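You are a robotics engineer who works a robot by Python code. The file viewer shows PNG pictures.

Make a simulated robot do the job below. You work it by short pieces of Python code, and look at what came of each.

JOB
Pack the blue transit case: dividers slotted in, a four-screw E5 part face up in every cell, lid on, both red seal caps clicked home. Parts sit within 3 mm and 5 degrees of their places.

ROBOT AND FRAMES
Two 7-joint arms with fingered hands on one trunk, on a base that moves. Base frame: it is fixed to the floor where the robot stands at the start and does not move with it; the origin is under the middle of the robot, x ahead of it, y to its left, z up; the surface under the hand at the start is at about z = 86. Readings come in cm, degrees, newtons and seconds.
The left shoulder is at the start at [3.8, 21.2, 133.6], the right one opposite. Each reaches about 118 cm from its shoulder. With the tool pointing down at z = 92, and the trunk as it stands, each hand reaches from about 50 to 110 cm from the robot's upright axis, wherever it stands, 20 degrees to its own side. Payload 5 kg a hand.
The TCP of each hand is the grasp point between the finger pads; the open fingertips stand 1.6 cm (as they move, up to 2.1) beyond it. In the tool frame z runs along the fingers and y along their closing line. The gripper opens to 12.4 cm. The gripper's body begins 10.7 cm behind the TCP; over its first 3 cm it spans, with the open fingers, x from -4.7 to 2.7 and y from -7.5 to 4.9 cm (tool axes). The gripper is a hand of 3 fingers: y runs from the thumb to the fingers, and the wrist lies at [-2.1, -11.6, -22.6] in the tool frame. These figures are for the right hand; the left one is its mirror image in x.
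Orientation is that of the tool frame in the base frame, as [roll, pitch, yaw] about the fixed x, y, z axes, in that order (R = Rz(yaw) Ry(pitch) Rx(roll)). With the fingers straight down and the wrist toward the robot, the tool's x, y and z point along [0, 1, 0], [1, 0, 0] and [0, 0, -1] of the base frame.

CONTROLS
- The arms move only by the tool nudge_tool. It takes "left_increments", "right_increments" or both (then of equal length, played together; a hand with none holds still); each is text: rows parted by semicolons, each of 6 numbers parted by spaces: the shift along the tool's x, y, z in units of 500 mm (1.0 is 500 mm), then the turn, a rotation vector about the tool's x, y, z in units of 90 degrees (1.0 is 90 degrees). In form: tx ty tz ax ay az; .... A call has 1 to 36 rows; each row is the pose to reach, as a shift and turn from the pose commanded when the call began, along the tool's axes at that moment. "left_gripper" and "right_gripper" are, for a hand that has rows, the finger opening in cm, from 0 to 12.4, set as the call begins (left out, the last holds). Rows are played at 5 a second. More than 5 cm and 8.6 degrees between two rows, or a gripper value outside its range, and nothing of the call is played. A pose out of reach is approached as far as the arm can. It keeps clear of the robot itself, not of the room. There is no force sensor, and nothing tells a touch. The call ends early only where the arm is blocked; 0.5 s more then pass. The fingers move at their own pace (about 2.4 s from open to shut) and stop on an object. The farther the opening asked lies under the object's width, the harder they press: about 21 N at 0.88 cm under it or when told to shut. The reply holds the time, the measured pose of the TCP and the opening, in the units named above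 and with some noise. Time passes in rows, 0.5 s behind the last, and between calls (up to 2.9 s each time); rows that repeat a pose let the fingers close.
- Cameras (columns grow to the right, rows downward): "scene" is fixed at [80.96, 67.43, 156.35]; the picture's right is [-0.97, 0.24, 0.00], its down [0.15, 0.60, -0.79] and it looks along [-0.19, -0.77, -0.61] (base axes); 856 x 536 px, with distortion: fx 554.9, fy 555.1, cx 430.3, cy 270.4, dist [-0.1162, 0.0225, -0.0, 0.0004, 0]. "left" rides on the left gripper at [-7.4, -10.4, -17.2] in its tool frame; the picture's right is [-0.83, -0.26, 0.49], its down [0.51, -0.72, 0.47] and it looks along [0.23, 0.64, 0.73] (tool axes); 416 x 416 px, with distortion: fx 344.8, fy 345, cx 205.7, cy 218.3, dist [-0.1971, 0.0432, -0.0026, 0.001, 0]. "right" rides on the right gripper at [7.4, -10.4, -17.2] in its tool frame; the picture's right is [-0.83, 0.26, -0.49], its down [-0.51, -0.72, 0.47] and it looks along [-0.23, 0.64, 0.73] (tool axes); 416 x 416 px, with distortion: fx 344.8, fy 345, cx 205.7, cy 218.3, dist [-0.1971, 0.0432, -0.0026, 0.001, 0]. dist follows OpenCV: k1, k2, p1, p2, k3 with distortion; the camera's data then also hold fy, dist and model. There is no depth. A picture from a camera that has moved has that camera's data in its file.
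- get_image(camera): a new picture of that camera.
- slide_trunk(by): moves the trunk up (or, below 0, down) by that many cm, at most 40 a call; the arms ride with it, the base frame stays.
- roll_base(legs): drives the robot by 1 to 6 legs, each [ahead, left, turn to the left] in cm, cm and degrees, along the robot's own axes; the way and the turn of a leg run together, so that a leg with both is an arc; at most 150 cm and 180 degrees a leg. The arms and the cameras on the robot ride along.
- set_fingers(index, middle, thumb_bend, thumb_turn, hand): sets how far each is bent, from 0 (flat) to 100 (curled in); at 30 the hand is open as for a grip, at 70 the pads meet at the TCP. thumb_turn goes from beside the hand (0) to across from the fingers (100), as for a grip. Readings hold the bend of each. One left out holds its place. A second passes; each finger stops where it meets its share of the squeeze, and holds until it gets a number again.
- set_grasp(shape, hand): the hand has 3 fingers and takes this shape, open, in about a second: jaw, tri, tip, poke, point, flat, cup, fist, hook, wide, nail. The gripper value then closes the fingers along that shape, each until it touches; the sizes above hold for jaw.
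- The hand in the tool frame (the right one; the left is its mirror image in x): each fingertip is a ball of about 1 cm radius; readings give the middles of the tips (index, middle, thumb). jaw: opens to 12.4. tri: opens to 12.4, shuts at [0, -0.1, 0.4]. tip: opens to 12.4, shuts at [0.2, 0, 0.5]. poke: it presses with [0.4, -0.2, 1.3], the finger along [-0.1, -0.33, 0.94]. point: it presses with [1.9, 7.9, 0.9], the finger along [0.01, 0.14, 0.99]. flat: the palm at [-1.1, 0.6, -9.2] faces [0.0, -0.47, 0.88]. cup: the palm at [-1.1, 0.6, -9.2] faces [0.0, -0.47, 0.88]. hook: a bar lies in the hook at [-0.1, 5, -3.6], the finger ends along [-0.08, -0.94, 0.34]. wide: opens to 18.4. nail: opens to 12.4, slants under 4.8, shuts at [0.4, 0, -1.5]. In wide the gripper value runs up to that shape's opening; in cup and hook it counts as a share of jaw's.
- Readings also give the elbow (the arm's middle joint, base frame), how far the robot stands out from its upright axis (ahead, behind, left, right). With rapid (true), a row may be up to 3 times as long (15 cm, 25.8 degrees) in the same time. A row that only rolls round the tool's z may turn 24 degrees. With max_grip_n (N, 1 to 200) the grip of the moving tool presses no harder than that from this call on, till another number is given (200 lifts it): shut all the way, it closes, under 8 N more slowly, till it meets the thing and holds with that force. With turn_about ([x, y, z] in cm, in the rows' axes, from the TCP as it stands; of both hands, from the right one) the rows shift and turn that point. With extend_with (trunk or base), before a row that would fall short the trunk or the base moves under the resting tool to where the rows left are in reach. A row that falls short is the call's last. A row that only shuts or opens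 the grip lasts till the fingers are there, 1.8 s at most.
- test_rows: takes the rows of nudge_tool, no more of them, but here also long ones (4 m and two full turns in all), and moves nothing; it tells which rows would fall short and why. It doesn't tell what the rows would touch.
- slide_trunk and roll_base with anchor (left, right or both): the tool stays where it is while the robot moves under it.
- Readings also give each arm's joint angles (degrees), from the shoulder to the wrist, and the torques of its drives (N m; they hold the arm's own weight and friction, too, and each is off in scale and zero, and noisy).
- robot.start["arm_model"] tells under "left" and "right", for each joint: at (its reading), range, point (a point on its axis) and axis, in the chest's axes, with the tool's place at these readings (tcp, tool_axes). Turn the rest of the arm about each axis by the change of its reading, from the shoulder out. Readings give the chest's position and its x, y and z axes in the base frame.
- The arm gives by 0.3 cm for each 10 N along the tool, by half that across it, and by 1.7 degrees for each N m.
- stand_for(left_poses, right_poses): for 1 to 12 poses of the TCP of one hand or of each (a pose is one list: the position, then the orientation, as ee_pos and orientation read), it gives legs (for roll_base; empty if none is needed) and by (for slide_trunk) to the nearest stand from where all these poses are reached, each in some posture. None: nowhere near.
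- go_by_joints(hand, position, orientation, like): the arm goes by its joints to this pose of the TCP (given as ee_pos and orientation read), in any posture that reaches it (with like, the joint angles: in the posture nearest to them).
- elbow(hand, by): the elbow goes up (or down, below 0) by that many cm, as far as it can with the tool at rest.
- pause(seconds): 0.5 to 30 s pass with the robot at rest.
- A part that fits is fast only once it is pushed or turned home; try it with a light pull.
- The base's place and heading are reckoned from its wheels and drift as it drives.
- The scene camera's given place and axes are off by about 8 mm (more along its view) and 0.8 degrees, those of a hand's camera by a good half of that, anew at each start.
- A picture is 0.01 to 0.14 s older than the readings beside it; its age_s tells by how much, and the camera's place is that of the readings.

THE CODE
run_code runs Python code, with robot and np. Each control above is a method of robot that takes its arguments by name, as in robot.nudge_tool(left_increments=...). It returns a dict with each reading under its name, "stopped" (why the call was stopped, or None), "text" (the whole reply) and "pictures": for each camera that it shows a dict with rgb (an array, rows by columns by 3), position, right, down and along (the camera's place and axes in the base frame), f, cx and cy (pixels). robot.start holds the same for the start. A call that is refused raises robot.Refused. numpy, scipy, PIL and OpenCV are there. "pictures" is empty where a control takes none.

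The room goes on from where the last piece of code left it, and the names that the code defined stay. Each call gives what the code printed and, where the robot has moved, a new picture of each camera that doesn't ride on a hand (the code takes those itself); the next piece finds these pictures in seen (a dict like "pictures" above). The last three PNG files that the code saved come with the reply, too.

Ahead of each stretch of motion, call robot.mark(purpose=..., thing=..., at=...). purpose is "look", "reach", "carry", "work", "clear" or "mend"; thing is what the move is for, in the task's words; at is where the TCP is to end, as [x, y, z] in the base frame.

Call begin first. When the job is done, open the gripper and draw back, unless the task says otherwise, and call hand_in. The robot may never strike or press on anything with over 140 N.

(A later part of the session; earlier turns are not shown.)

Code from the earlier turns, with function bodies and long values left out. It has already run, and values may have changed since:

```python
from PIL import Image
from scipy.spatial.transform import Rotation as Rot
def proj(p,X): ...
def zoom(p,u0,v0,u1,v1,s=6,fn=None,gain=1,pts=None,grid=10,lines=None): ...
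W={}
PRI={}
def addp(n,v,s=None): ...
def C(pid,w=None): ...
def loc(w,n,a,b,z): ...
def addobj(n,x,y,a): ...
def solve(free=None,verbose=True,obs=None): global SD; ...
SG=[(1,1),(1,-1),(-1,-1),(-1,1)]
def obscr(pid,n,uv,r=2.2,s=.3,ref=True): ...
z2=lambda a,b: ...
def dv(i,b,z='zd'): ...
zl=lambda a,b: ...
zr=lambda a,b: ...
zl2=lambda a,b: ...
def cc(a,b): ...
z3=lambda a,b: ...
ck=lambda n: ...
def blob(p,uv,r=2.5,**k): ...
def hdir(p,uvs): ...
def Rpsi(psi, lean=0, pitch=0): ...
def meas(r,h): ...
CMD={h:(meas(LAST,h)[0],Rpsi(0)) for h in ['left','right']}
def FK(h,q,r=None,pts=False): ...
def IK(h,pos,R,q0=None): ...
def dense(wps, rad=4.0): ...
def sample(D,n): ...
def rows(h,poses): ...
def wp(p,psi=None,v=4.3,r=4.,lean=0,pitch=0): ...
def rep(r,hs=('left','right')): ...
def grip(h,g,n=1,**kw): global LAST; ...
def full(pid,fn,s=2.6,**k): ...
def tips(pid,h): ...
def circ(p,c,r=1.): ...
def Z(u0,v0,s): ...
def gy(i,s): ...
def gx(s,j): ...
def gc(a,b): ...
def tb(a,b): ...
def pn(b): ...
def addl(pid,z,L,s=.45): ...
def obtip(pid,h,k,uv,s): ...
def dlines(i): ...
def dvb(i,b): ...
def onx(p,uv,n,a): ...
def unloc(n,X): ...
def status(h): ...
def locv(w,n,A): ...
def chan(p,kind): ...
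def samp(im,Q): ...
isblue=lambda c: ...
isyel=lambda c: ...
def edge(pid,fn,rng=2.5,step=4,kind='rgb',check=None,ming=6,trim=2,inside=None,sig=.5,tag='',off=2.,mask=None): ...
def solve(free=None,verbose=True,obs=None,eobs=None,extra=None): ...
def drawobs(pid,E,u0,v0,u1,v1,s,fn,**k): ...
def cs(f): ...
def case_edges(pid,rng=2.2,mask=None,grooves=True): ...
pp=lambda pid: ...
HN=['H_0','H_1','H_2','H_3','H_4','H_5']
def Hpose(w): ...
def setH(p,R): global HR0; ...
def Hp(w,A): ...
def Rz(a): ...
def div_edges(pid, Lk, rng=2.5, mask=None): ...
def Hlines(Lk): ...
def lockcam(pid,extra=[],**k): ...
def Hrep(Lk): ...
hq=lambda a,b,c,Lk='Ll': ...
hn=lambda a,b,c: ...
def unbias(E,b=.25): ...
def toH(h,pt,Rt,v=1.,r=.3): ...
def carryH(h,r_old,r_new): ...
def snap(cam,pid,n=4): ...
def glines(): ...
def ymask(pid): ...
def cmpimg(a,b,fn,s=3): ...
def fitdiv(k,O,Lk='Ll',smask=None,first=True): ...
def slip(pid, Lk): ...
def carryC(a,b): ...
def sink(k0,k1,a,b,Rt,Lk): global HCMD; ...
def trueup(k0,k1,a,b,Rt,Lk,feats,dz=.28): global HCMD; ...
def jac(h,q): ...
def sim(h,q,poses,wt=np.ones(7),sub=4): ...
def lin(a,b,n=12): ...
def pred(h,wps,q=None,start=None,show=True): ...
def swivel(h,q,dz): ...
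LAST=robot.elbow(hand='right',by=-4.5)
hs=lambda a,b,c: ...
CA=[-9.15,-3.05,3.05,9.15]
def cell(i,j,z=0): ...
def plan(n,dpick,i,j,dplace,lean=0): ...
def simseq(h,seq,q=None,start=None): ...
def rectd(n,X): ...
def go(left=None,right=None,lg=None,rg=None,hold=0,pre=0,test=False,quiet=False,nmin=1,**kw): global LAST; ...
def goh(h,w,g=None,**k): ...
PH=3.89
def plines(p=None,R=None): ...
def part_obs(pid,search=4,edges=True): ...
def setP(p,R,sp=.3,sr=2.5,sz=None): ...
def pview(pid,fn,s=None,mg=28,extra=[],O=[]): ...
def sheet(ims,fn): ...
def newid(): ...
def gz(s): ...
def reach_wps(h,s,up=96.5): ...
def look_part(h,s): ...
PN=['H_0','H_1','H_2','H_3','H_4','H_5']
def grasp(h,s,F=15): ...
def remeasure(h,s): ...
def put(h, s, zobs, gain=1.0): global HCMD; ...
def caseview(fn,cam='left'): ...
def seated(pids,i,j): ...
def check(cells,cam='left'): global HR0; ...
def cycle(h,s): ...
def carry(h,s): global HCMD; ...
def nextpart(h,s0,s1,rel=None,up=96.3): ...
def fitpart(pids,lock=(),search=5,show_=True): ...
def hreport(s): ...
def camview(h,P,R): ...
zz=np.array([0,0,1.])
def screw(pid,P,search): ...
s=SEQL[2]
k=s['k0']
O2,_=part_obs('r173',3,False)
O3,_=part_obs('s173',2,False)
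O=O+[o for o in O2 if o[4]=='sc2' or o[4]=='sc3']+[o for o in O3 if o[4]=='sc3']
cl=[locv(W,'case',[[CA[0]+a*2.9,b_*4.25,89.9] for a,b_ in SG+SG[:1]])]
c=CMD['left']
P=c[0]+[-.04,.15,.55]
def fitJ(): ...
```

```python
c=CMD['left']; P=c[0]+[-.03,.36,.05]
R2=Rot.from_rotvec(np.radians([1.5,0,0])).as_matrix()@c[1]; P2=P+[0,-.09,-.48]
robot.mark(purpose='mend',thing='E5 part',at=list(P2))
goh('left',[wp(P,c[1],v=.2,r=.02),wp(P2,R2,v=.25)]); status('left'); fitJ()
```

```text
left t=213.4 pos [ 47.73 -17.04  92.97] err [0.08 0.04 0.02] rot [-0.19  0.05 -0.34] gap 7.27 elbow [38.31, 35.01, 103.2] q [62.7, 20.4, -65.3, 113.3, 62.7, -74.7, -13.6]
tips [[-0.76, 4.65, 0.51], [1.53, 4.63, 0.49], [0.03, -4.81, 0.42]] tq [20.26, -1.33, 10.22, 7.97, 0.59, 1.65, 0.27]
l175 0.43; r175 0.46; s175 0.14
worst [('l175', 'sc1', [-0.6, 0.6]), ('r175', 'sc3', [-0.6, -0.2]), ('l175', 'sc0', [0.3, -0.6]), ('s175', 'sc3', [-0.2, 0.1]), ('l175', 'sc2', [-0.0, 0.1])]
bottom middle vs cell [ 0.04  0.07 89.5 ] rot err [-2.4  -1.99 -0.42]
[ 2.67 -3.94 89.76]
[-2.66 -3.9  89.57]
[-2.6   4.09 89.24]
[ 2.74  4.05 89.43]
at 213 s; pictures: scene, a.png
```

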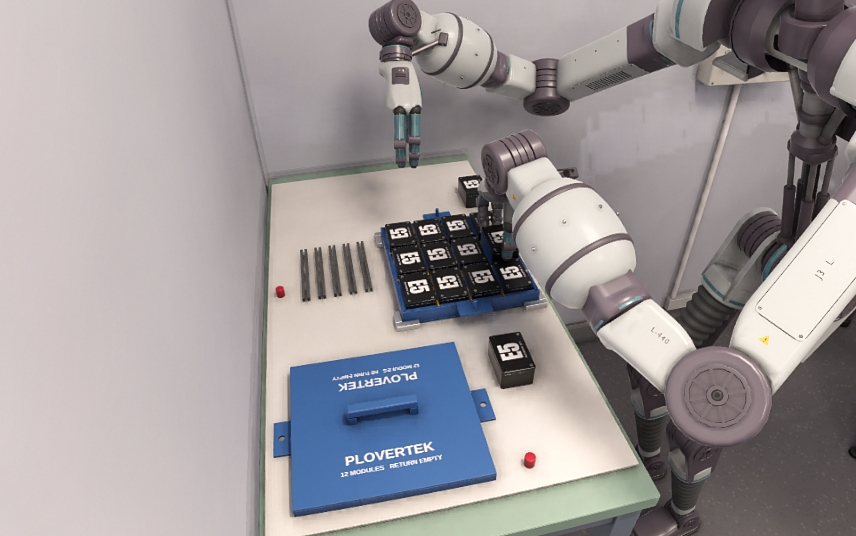

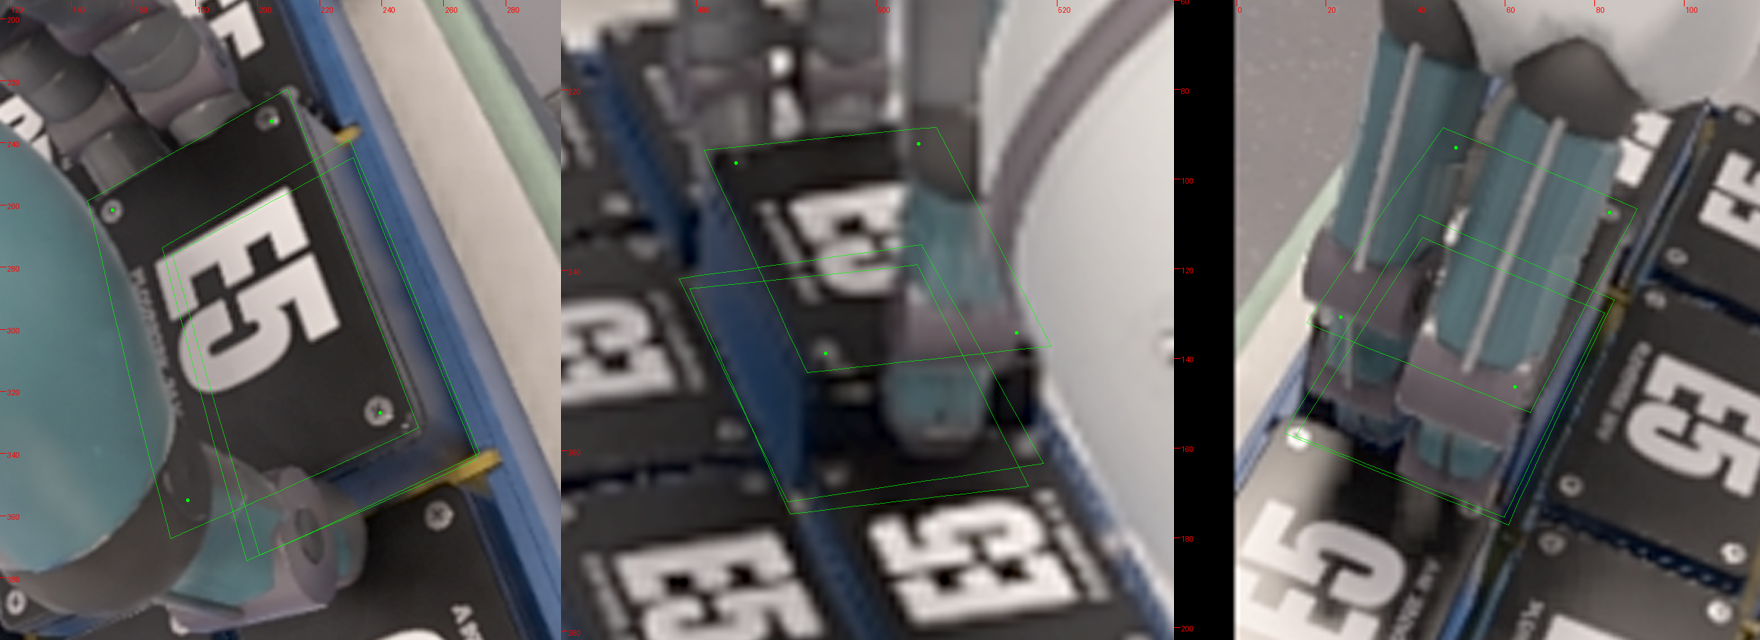

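```python
addobj('lid',76.8,17,-2); 
for n,v,s_ in (('lx',13.7,1),('ly',12.7,1),('lz',88.8,1),('hl',4.5,2),('hw',.8,1),('hz',91.5,2),('hb',90.4,2),('lt',87.35,.3),('lh',15.36,.3),('ltx',16.5,1),('ltw',2.5,1)): addp(n,v,s_)
LN=['lid_x','lid_y','lid_a','lx','ly','lz','hl','hw','hz','hb','lt','lh','ltx','ltw']
LO=[]
def lob(pid,f,uv,s=.5,tag=''): LO.append((pid,lambda w,f=f:loc(w,'lid',*f(w)),np.array(uv,float),s,tag))
z=Z(260,325,4)
for (a,b),q in {(1,-1):(119,168),(-1,-1):(776,66),(-1,1):(944,592),(1,1):(132,742)}.items(): lob('s172',lambda w,a=a,b=b:(a*w['lx'],b*w['ly'],w['lz']),z(*q),tag='top')
for (a,b),q in {(-1,1):(944,617),(1,1):(134,766)}.items(): lob('s172',lambda w,a=a,b=b:(a*w['lx'],b*w['ly'],w['zt']),z(*q),tag='bot')
for a,q in ((1,(85,451)),(-1,(890,316))): lob('s172',lambda w,a=a:(a*w['lh'],0,w['lt']/2+w['zt']/2),z(*q),tag='hole')
for (a,b),q in {(1,-1):(346,318),(-1,-1):(626,275),(-1,1):(630,305),(1,1):(348,349)}.items(): lob('s172',lambda w,a=a,b=b:(a*w['hl'],b*w['hw'],w['hz']),z(*q),.7,tag='hand')
for (a,b),q in {(-1,1):(630,327),(1,1):(348,370)}.items(): lob('s172',lambda w,a=a,b=b:(a*w['hl'],b*w['hw'],w['hb']),z(*q),.7,tag='handb')
for (a,b),q in {(1,-1):(54,391),(1,1):(52,524),(-1,-1):(899,252),(-1,1):(942,374)}.items(): lob('s172',lambda w,a=a,b=b:(a*w['ltx'],b*w['ltw'],w['lt']),z(*q),.5,tag='tab')
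z=Z(150,20,7)
lob('r172',lambda w:(-w['lx'],w['ly'],w['lz']),z(341,84),tag='top'); lob('r172',lambda w:(-w['lx'],-w['ly'],w['lz']),z(212,536),tag='top'); lob('r172',lambda w:(-w['lx'],-w['ly'],w['zt']),z(187,580),tag='bot')
lob('r172',lambda w:(-w['hl'],-w['hw'],w['hz']),z(596,370),.7,'hand'); lob('r172',lambda w:(w['hl'],-w['hw'],w['hz']),z(900,542),.7,'hand'); lob('r172',lambda w:(w['hl'],-w['hw'],w['hb']),z(886,566),.7,'handb')
lob('r172',lambda w:(-w['lh'],0,w['lt']/2+w['zt']/2),z(213,285),tag='hole')
solve(LN,obs=LO,eobs=[]); print({n:(round(W[n],2),round(float(SD[n]),2)) for n in LN})
def lidlines(w=None,f=None):
    w=w or W; f=f or (lambda A:locv(w,'lid',A)); Q=SG+SG[:1]
    L=[f([[a*w['lx'],b*w['ly'],z] for a,b in Q]) for z in (w['lz'],w['zt'])]+[f([[a*w['hl'],b*w['hw'],z] for a,b in Q]) for z in (w['hz'],w['hb'])]
    an=np.linspace(0,2*np.pi,13)
    for s_ in (1,-1):
        L.append(f([[s_*w['lx'],w['ltw'],w['lt']],[s_*w['ltx'],w['ltw'],w['lt']],[s_*w['ltx'],-w['ltw'],w['lt']],[s_*w['lx'],-w['ltw'],w['lt']]]))
        L.append(f(np.c_[s_*w['lh']+.5*np.cos(an),.5*np.sin(an),np.full(13,w['lt'])]))
    return L
zoom(C('s172'),260,325,560,525,4,'a.png',lines=lidlines()); zoom(C('r172'),150,20,320,160,7,'b.png',lines=lidlines())
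sheet([zoom(C(k),0,0,416,416,1.5,lines=lidlines(),grid=20) for k in ('l1','l159','l165')],'c.png')
```

```text
s172 0.42; r172 0.54
worst [('r172', 'hand', [1.3, -1.0]), ('s172', 'top', [-1.1, -0.0]), ('s172', 'hand', [-0.3, 0.9]), ('s172', 'handb', [0.2, -0.9]), ('s172', 'hand', [-0.7, 0.5]), ('r172', 'handb', [-0.8, 0.3]), ('s172', 'hand', [-0.8, -0.1])]
{'lid_x': (76.6, 0.02), 'lid_y': (15.89, 0.03), 'lid_a': (-2.18, 0.08), 'lx': (13.74, 0.03), 'ly': (12.73, 0.04), 'lz': (88.61, 0.05), 'hl': (5.15, 0.04), 'hw': (0.74, 0.07), 'hz': (91.59, 0.08), 'hb': (90.58, 0.13), 'lt': (87.34, 0.08), 'lh': (15.34, 0.05), 'ltx': (16.51, 0.04), 'ltw': (2.99, 0.05)}
at 213 s; pictures: a.png, b.png, c.png
```

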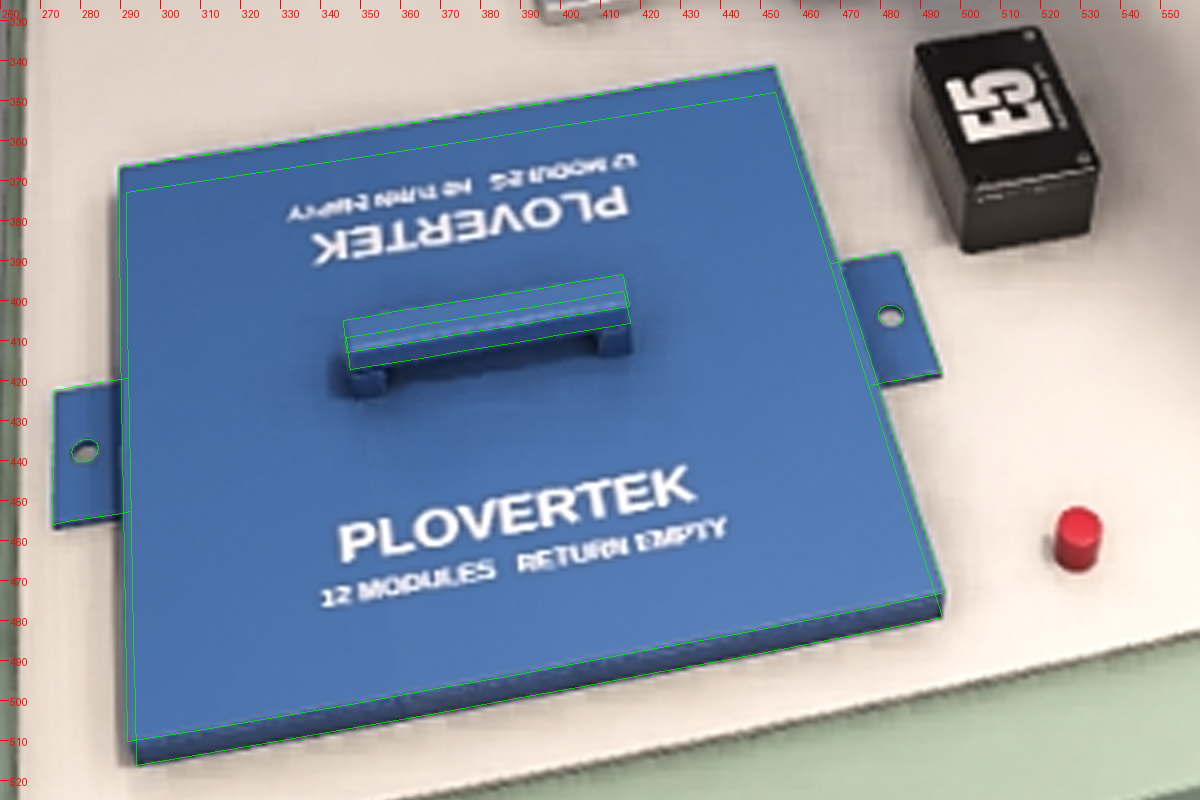

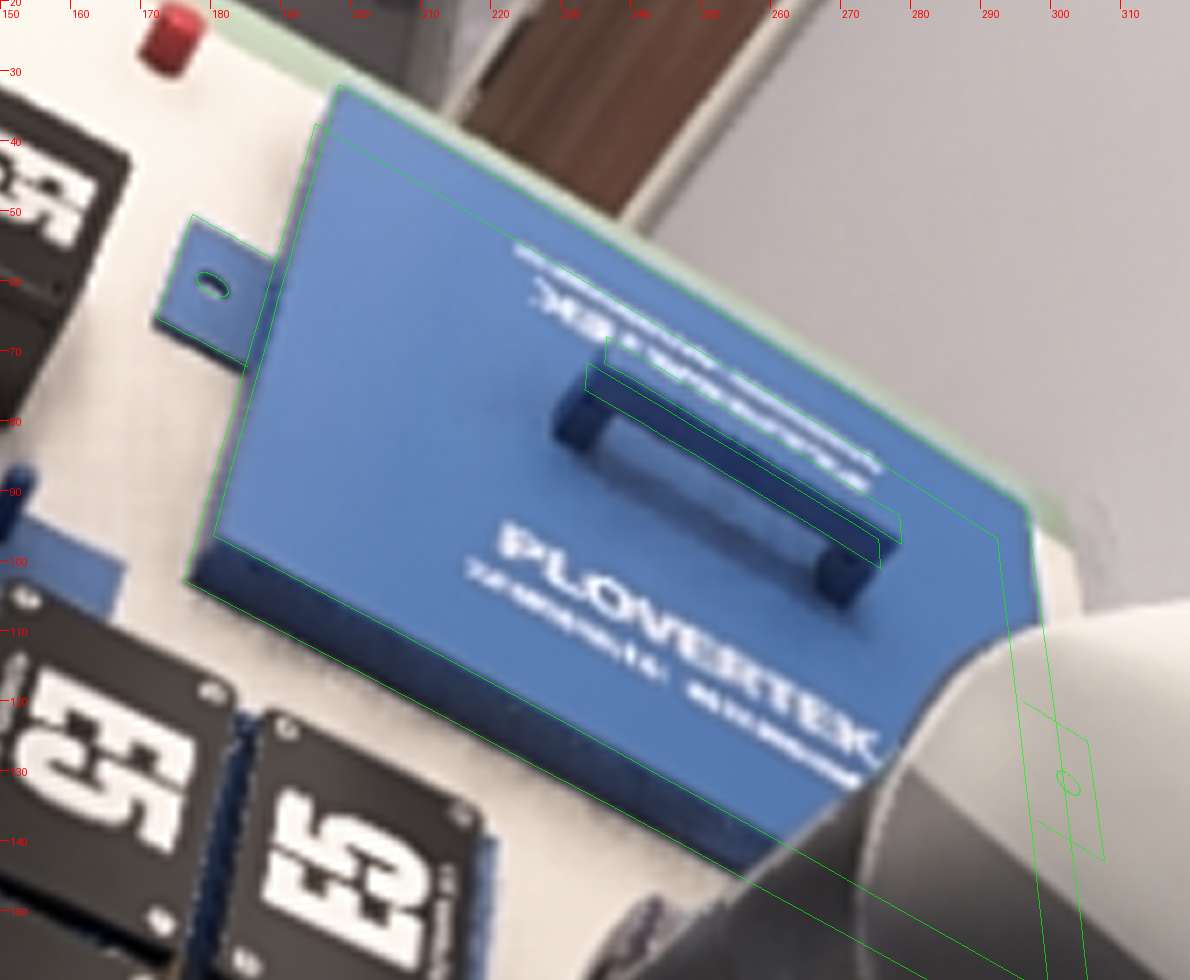

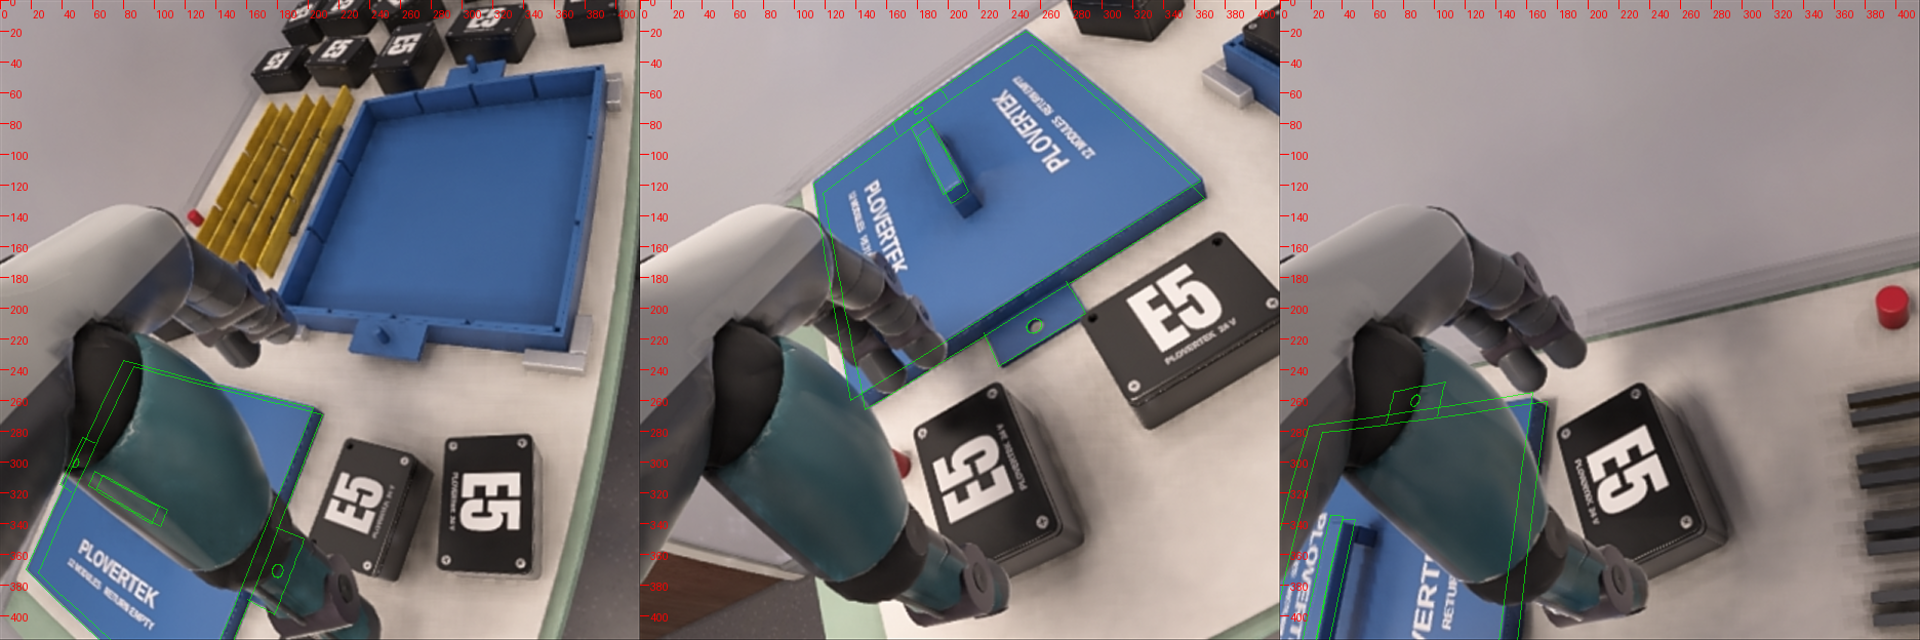

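```python
c=CMD['left']; LP=np.array([W['lid_x'],W['lid_y'],0]); psL=W['lid_a']-90
w=[wp([c[0][0],c[0][1],98],c[1],v=3,r=2.5),wp(LP+zz*98,psL,r=2.5),wp(LP+zz*95,psL,v=2)]
pred('left',w+[wp(LP+zz*91.3,psL),wp(LP+zz*99,psL),wp([W['case_x'],W['case_y'],99],W['case_a']),wp([W['case_x'],W['case_y'],94.3],W['case_a'])])
robot.mark(purpose='reach',thing='lid',at=list(LP+zz*91.3))
goh('left',w,8.8,pre=3); print(LAST['stands out'])
check([(i,j) for i in range(4) for j in (-1,0,1)],'right')
k='l'+newid(); snap('left',k); zoom(C(k),0,0,416,416,2.2,'b.png',lines=lidlines(),grid=20); print(k)
```

```text
left 30 rows; q end [  60.    9.  -66.  112.   10. -105.   68.] margins [ 97.  32.  81.  28.  73.   7. 104.] elbow end [ 38.  25. 100.] y 25..47 zmin 100; wrist end [ 45. -15. 117.] xmax 79 ymin -15 err 0.0
left t=218.3 pos [76.43 16.09 95.13] err [-0.17  0.2   0.13] rot [ 0.29 -0.21 -0.12] gap 8.78 elbow [38.98, 45.88, 112.51] q [72.1, 34.4, -50.3, 75.6, 91.0, -82.1, -63.2]
[84.6, 26.0, 55.5, 65.6]
(0, -1) 2 screws; off [-0.07  0.02 91.27] rot [-0.1  0.4  1.3] sd z 0.17
(0, 0) 5 screws; off [-0.12  0.01 91.38] rot [-0.4 -0.1 -0.1] sd z 0.05
(0, 1) 4 screws; off [ 0.06 -0.05 91.31] rot [-0.2  0.5  0.1] sd z 0.16
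(1, -1) 5 screws; off [ 0.07 -0.04 91.38] rot [ 0.   0.1 -0.5] sd z 0.06
(1, 0) 8 screws; off [-0.02 -0.08 91.4 ] rot [-0.2  0.6 -0.1] sd z 0.04
(1, 1) 7 screws; off [ 0.   -0.04 91.38] rot [-0.2  0.   0.1] sd z 0.04
(2, -1) 7 screws; off [ 0.03  0.15 91.32] rot [0.3 0.3 0. ] sd z 0.05
(2, 0) 8 screws; off [ 0.02  0.04 91.36] rot [-0.2 -0.1  0.1] sd z 0.04
(2, 1) 7 screws; off [ 0.03 -0.02 91.37] rot [-0.2  0.  -0.2] sd z 0.04
(3, -1) 6 screws; off [ 0.03 -0.03 91.35] rot [ 0.2  0.  -0.6] sd z 0.06
(3, 0) 7 screws; off [-0.09  0.05 91.36] rot [-0.5  0.4  0.2] sd z 0.04
(3, 1) 8 screws; off [-0.07 -0.02 91.35] rot [-0.3  0.   0.9] sd z 0.03
l178
at 218 s; pictures: scene, a.png, b.png
```

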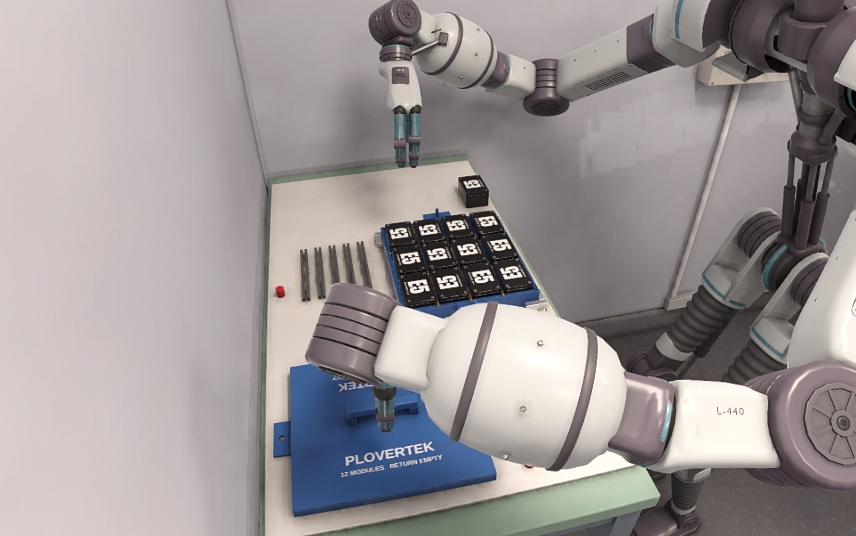

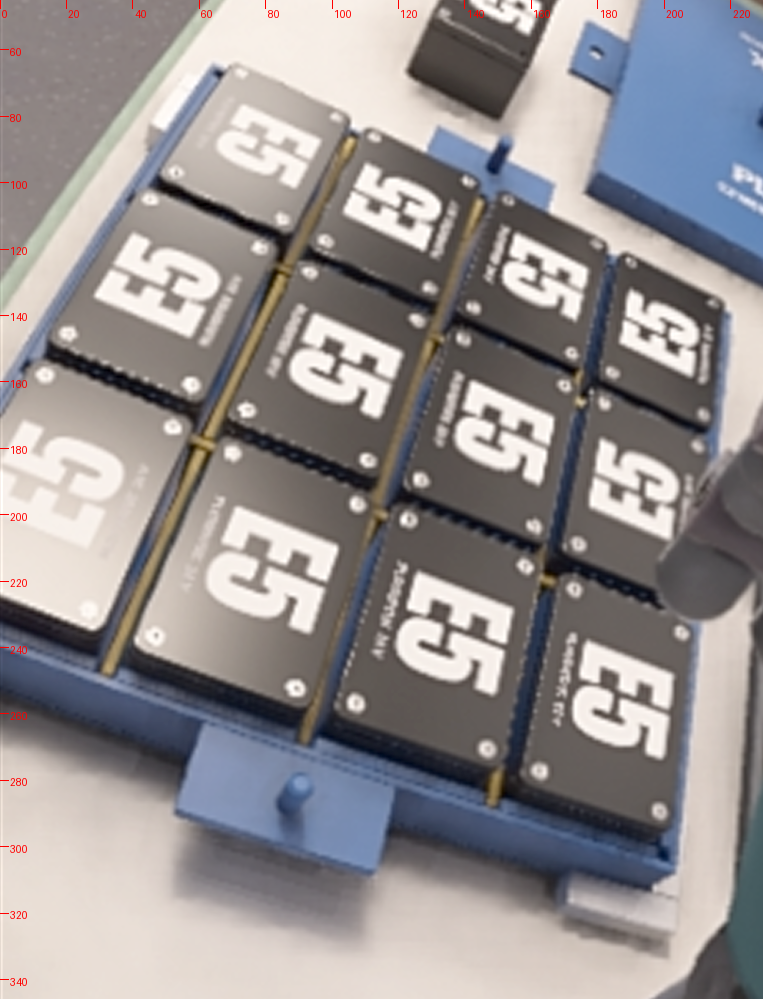

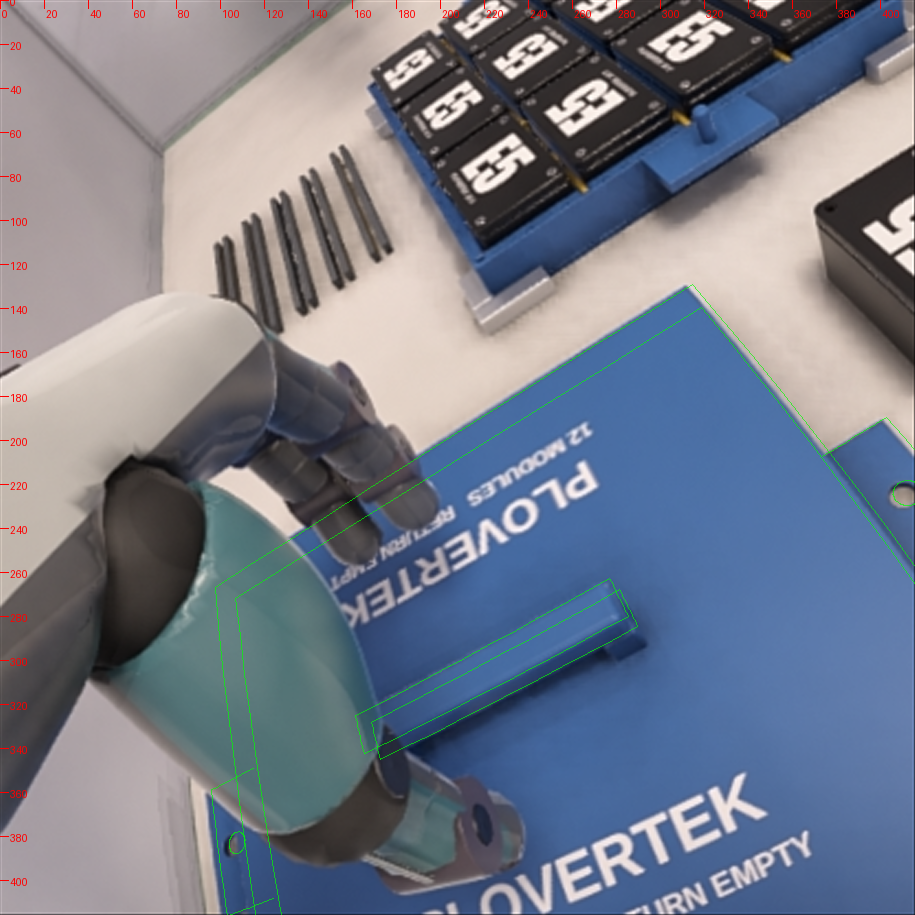

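```python
P=LP+[.12,-.17,91.2]
goh('left',[wp(P+[0,0,1.8],psL,v=.9,r=.3),wp(P,psL,v=.9)],4.0)
grip('left',0,max_grip_n=25)
i=newid(); kg='l'+i; snap('left',kg); snap('scene','s'+i); snap('right','r'+i); print(kg)
zoom(C(kg),0,0,416,416,2.2,'b.png',lines=lidlines(),grid=20); zoom(C('r'+i),150,0,320,140,6,'a.png',lines=lidlines())
```

```text
left t=219.8 pos [76.74 15.73 91.25] err [0.02 0.01 0.05] rot [ 0.29 -0.21 -0.12] gap 4.16 elbow [38.8, 45.06, 111.07] q [70.3, 33.2, -50.7, 73.2, 89.8, -80.3, -65.7]
left t=221.5 pos [76.7  15.69 91.21] err [-0.02 -0.03  0.01] rot [ 0.3  -0.11 -0.12] gap 0.96 elbow [38.62, 45.07, 110.81] q [70.2, 33.2, -50.6, 73.3, 89.8, -80.3, -65.6]
tips [[-0.76, 1.34, 0.63], [1.53, 1.44, 0.5], [-0.01, -1.77, 0.25]] [66.0, 67.0, 66.0, 100.0]
l179
at 222 s; pictures: scene, b.png, a.png
```

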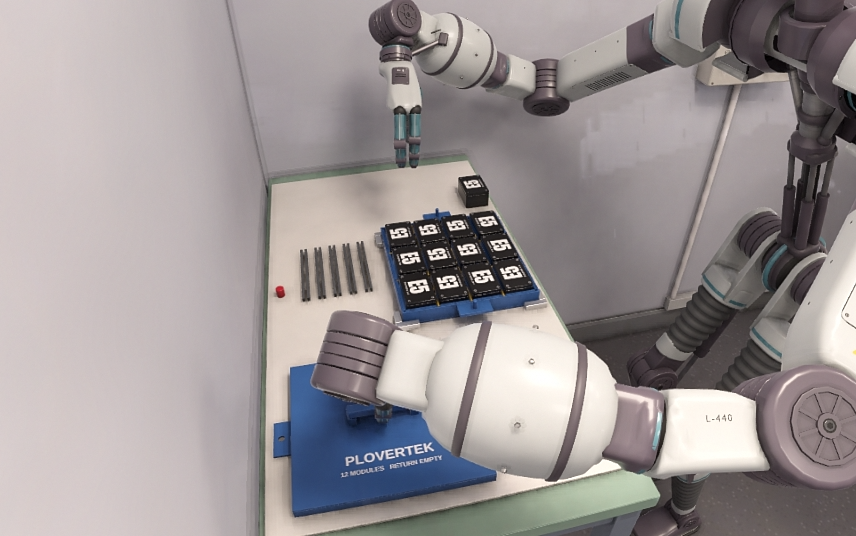

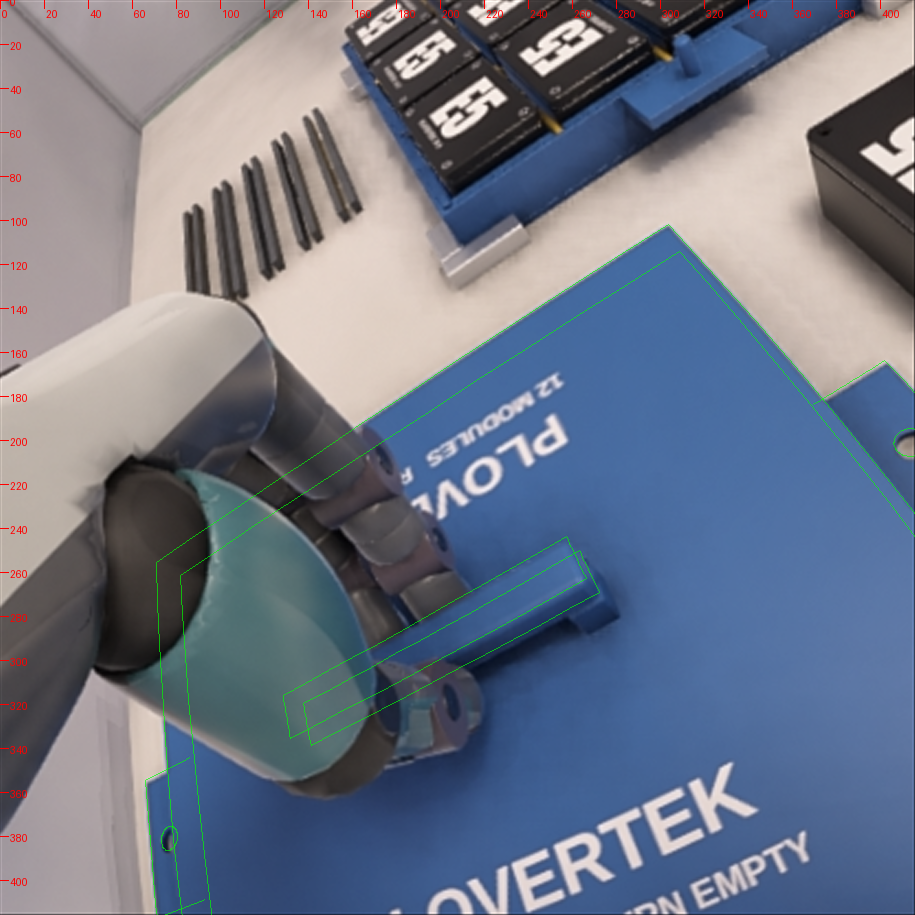

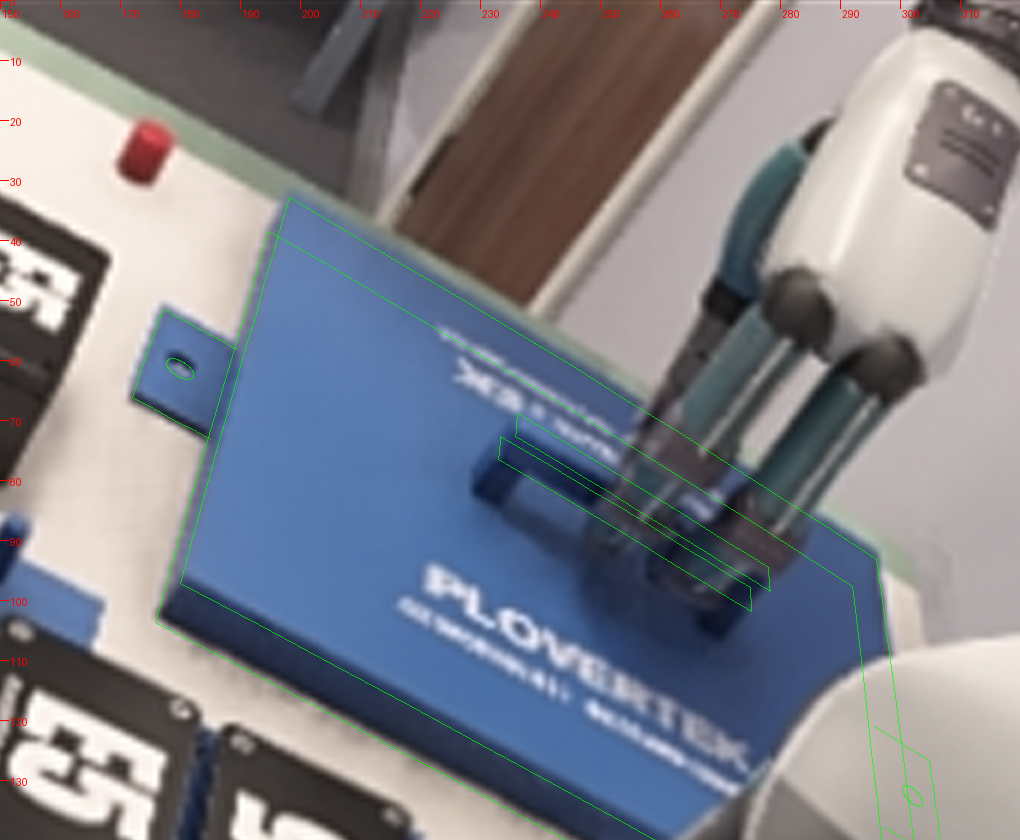

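```python
addp('lH',W['lz']-W['zt'],.3); addp('lT',.3,.05); addp('hr',.5,.15)
def lid_edges(pid,rng=2.5,mask=None,holes=True):
    p=C(pid); hp,R=Hpose(W); c=(p['position']-hp)@R; E=[]
    dif=lambda i,o:isblue(i)&(np.linalg.norm(i-o,axis=-1)>22)
    both=lambda i,o:isblue(i)&isblue(o)&(i.mean(-1)>o.mean(-1)+6)
    def add(f,chk,ins,tag,**k):
        e=edge(pid,lambda w,f=f:Hp(w,f(w)),rng,kind='rgb',check=chk,inside=R@np.array(ins,float),tag=tag,mask=mask,**k)
        if e and len(e[2])>=2: E.append(e)
    for s in (1,-1):
        # long sides without tabs
        if c[1]*s>W['ly']+4:
            add(lambda w,s=s:[[-w['lx'],s*w['ly'],0],[w['lx'],s*w['ly'],0]],dif,[0,0,1],f'by{s}',step=6)
            add(lambda w,s=s:[[-w['lx'],s*w['ly'],w['lH']],[w['lx'],s*w['ly'],w['lH']]],both,[0,-s,0],f'fy{s}',step=6)
        elif c[1]*s<W['ly']-1: add(lambda w,s=s:[[-w['lx'],s*w['ly'],w['lH']],[w['lx'],s*w['ly'],w['lH']]],dif,[0,-s,0],f'ty{s}',step=6)
        for t in (1,-1):
            if c[0]*s>W['lx']+4:
                add(lambda w,s=s,t=t:[[s*w['lx'],t*3.6,0],[s*w['lx'],t*w['ly'],0]],dif,[0,0,1],f'bx{s}{t}',step=6)
                add(lambda w,s=s,t=t:[[s*w['lx'],t*.1,w['lH']],[s*w['lx'],t*w['ly'],w['lH']]],both,[-s,0,0],f'fx{s}{t}',step=6)
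            elif c[0]*s<W['lx']-1: add(lambda w,s=s,t=t:[[s*w['lx'],t*4.5,w['lH']],[s*w['lx'],t*w['ly'],w['lH']]],dif,[-s,0,0],f'tx{s}{t}',step=6)
        hid=W['lx']+max(0,W['lx']-c[0]*s)*(W['lH']-.3)/max(c[2]-W['lH'],1)
        if hid<W['ltx']-.6:
            add(lambda w,s=s:[[s*w['ltx'],-w['ltw'],0 if c[0]*s>w['ltx'] else w['lT']],[s*w['ltx'],w['ltw'],0 if c[0]*s>w['ltx'] else w['lT']]],dif,[-s,0,0],f'te{s}',step=3)
            for t in (1,-1): add(lambda w,s=s,t=t,hid=hid:[[s*(hid+.2),t*w['ltw'],0 if c[1]*t>w['ltw'] else w['lT']],[s*w['ltx'],t*w['ltw'],0 if c[1]*t>w['ltw'] else w['lT']]],dif,[0,-t,0],f'ts{s}{t}',step=2.5,trim=1.5)
    return E
def hlid():
    w=dict(W); w['lz']=W['lH']; w['zt']=0; w['lt']=W['lT']; w['hz']=W['hz']-W['zt']; w['hb']=W['hb']-W['zt']
    L=lidlines(w,lambda A:Hp(W,A)); return L
setP([W['lid_x'],W['lid_y'],W['zt']],Rz(W['lid_a']),.3,1,.03); PRI['H_3']=PRI['H_4']=(0,.03)
ks=['s172','r172','l178','l179','l159','s179']
for it in range(2):
    E=sum([lid_edges(k,2.5) for k in ks],[]); CE=sum([case_edges(k,grooves=False) for k in ('r172','l178','l179')],[])
    rr=solve(HN+['lx','ly','lH','ltx','ltw']+sum([pp(k) for k in ks if k[0]!='s'],[]),obs=[],eobs=E+CE)
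print({n:(round(W[n],2),round(float(SD[n]),2)) for n in HN+['lx','ly','lH','ltx','ltw']})
ims=[]
for k in ('l178','l179','l159','s172','r172'):
    for s_ in (1,-1):
        q=proj(C(k),Hp(W,[s_*W['lh'],0,.3])); m=14 if k[0]=='l' else 8
        if 0<q[0]<(856 if k[0]=='s' else 416) and 0<q[1]<(536 if k[0]=='s' else 416): ims.append(zoom(C(k),q[0]-m,q[1]-m,q[0]+m,q[1]+m,120/m,lines=hlid()[4:],gain=1.3)); print(k,s_,q.round(1))
sheet(ims[:5],'a.png'); sheet(ims[5:],'b.png')
```

```text
s172 0.15; r172 0.10; l178 0.11; l179 0.14; l159 0.17; s179 0.25
worst [('s179', 'fy1[32]', [-0.4, 0.7]), ('l159', 'te-1[20]', [-0.1, 0.5]), ('l179', 'ix11[5]', [-0.3, 0.4]), ('l159', 'ty1[8]', [0.1, 0.4]), ('s172', 'fy1[34]', [0.4, 0.1]), ('l178', 'ox1[1]', [-0.3, 0.0]), ('s172', 'by1[34]', [0.3, 0.1])]
s172 0.17; r172 0.10; l178 0.14; l179 0.14; l159 0.20; s179 0.28
worst [('s179', 'fy1[35]', [-0.5, 0.8]), ('l159', 'ty1[7]', [0.1, 0.6]), ('l159', 'te-1[20]', [-0.1, 0.5]), ('l179', 'ix11[6]', [-0.2, 0.5]), ('s172', 'fy1[35]', [0.4, 0.2]), ('l178', 'ix11[5]', [-0.2, 0.3]), ('l178', 'iy1-0.5[10]', [0.0, 0.4])]
{'H_0': (76.61, 0.01), 'H_1': (15.93, 0.02), 'H_2': (87.01, 0.02), 'H_3': (0.01, 0.03), 'H_4': (-0.01, 0.03), 'H_5': (0.08, 0.04), 'lx': (13.75, 0.01), 'ly': (12.78, 0.01), 'lH': (1.69, 0.02), 'ltx': (16.56, 0.01), 'ltw': (3.01, 0.01)}
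l178 1 [105.3 384.6]
l178 -1 [410.  225.1]
l179 1 [ 77.2 382.6]
l179 -1 [414.3 202.5]
l159 1 [181.  71.]
l159 -1 [257.  211.3]
s172 1 [281.2 438.1]
s172 -1 [482.6 404.1]
r172 1 [302.5 132. ]
r172 -1 [180.4  60.9]
at 222 s; pictures: none, as the robot has not moved
```

```python
print(len(ims),[i.size for i in ims])
im=Image.new('RGB',(240*5,480))
for n_,a in enumerate(ims): im.paste(a,((n_%5)*240,(n_//5)*240))
im.save('holes.png')
```

```text
10 [(240, 240), (240, 240), (240, 240), (240, 240), (240, 240), (240, 240), (240, 240), (240, 240), (240, 240), (240, 240)]
at 222 s; pictures: holes.png
```

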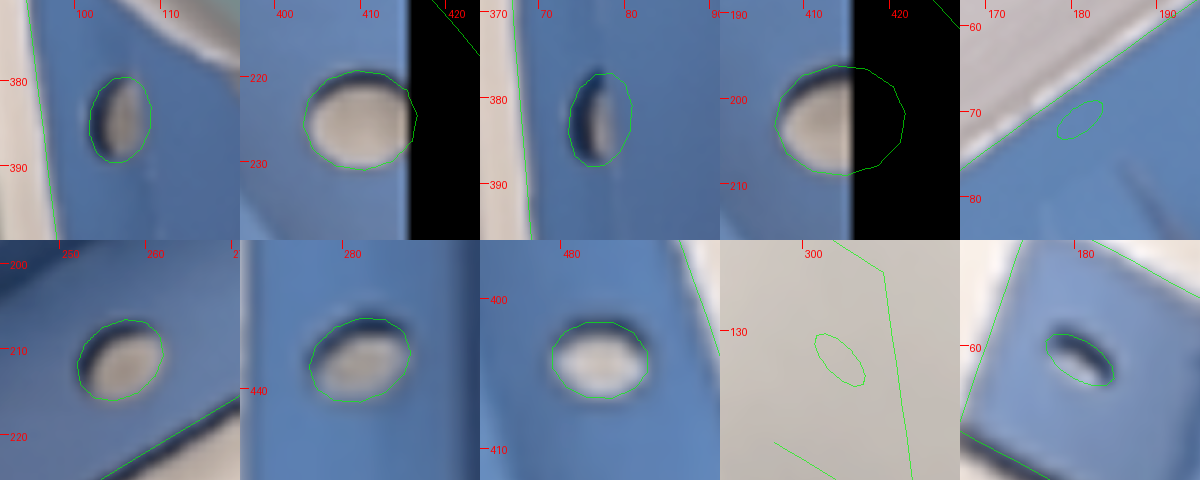

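```python
def pinlines(r=.35):
    an=np.linspace(0,2*np.pi,13); L=[]
    for b in (1,-1):
        for z_ in (W['zc'],W['zp']): L.append(locv(W,'case',np.c_[r*np.cos(an),b*W['pin']+r*np.sin(an),np.full(13,z_)]))
    return L
def grid(ims,fn,n=5):
    s_=ims[0].size[0]; im=Image.new('RGB',(s_*min(n,len(ims)),s_*((len(ims)-1)//n+1)))
    for n_,a in enumerate(ims): im.paste(a,((n_%n)*s_,(n_//n)*s_))
    im.save(fn)
ims=[];ims2=[]
for k,b in (('r176',-1),('r176',1),('l178',1),('l179',1),('s172',1),('l152',1)):
    q=proj(C(k),loc(W,'case',0,b*W['pin'],91)); m=18 if k[0]!='s' else 10
    ims.append(zoom(C(k),q[0]-m,q[1]-m,q[0]+m,q[1]+m,144/m,lines=pinlines(),gain=1.3)); ims2.append(zoom(C(k),q[0]-m,q[1]-m,q[0]+m,q[1]+m,144/m,gain=1.3))
grid(ims+ims2,'pins.png',6); print(W['pin'],W['zp'],W['lh'])
```

```text
15.355021252780912 91.82888551142707 15.338108692433671
at 222 s; pictures: pins.png
```

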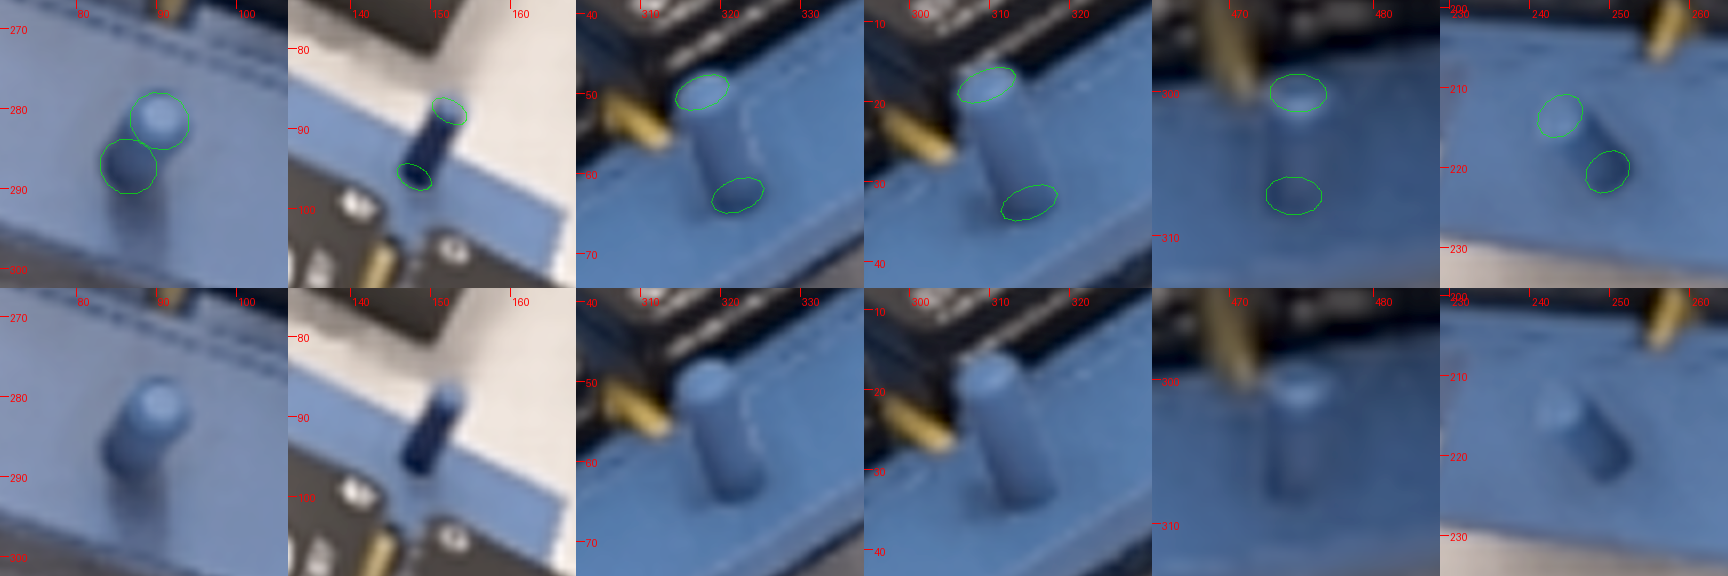

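```python
c=CMD['left']; LID0=Hpose(W)
robot.mark(purpose='carry',thing='lid',at=[W['case_x'],W['case_y'],94.3])
goh('left',[wp(c[0]+[0,0,1.2],c[1],v=.8,r=.3),wp(c[0]+[0,0,7.5],c[1],v=2.2)]); status('left')
KL='l179'
def fitlid(rngs=(8,3,2),cams=('left','right','scene'),lock=('left','right')):
    global KL
    i=newid(); ks=[cam[0]+i for cam in cams]
    for k,cam in zip(ks,cams): snap(cam,k)
    carryC(KL,ks[0]); KL=ks[0]; p,R=Hpose(W); setP(p,R,.4,3.)
    return ks
def refit(ks,rngs=(8,3,2),CE=[],free=[]):
    for r_ in rngs:
        E=sum([lid_edges(k,r_*(1 if k[0]!='s' else .7)) for k in ks],[])
        rr=solve(HN+free,obs=[],eobs=E+CE,verbose=r_==rngs[-1])
    p,R=Hpose(W); print('lid',p.round(2),'rpy',Rot.from_matrix(R).as_euler('xyz',degrees=True).round(2),'sd',[round(float(SD[n]),2) for n in HN]); return rr
ks=fitlid(); print(Hpose(W)[0]); refit(ks[:1]); refit(ks,(4,2))
zoom(C(ks[0]),0,0,416,416,2.2,'b.png',lines=hlid(),grid=20); zoom(C(ks[1]),130,0,340,160,5,'a.png',lines=hlid())
```

```text
left t=223.3 pos [76.6  15.81 98.63] err [-0.12  0.09 -0.07] rot [ 0.2  -0.11 -0.02] gap 0.87 elbow [39.82, 45.91, 114.08] q [74.1, 34.4, -49.7, 76.7, 91.7, -84.1, -60.9]
tips [[-0.79, 1.33, 0.64], [1.48, 1.37, 0.45], [-0.01, -1.77, 0.25]] tq [31.28, 7.81, 11.98, 7.26, 1.87, 1.1, 0.37]
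[76.68846709 16.02999064 94.56596617]
l180 0.38
worst [('l180', 'tx-1-1[12]', [0.1, 1.0]), ('l180', 'ty-1[2]', [-0.5, 0.4]), ('l180', 'te1[18]', [0.1, 0.5]), ('l180', 'te-1[2]', [0.1, 0.1]), ('l180', 'ts-1-1[13]', [0.1, 0.1]), ('l180', 'ts1-1[2]', [-0.1, 0.0])]
lid [77.24 16.41 94.87] rpy [-1.84  1.76 -4.58] sd [0.07, 0.04, 0.08, 0.49, 0.44, 0.29]
l180 0.51; r180 0.74; s180 0.46
worst [('r180', 'bx-1-1[2]', [-1.7, 0.1]), ('l180', 'te-1[2]', [1.1, 0.1]), ('r180', 'ty1[12]', [-0.0, 1.0]), ('r180', 'by-1[10]', [0.1, 1.0]), ('l180', 'tx-1-1[11]', [0.1, 1.0]), ('s180', 'te1[4]', [0.8, 0.3]), ('l180', 'ty-1[2]', [-0.7, 0.4])]
lid [77.19 16.42 94.91] rpy [-1.63  1.75 -4.64] sd [0.02, 0.02, 0.02, 0.16, 0.11, 0.1]
at 223 s; pictures: scene, b.png, a.png
```

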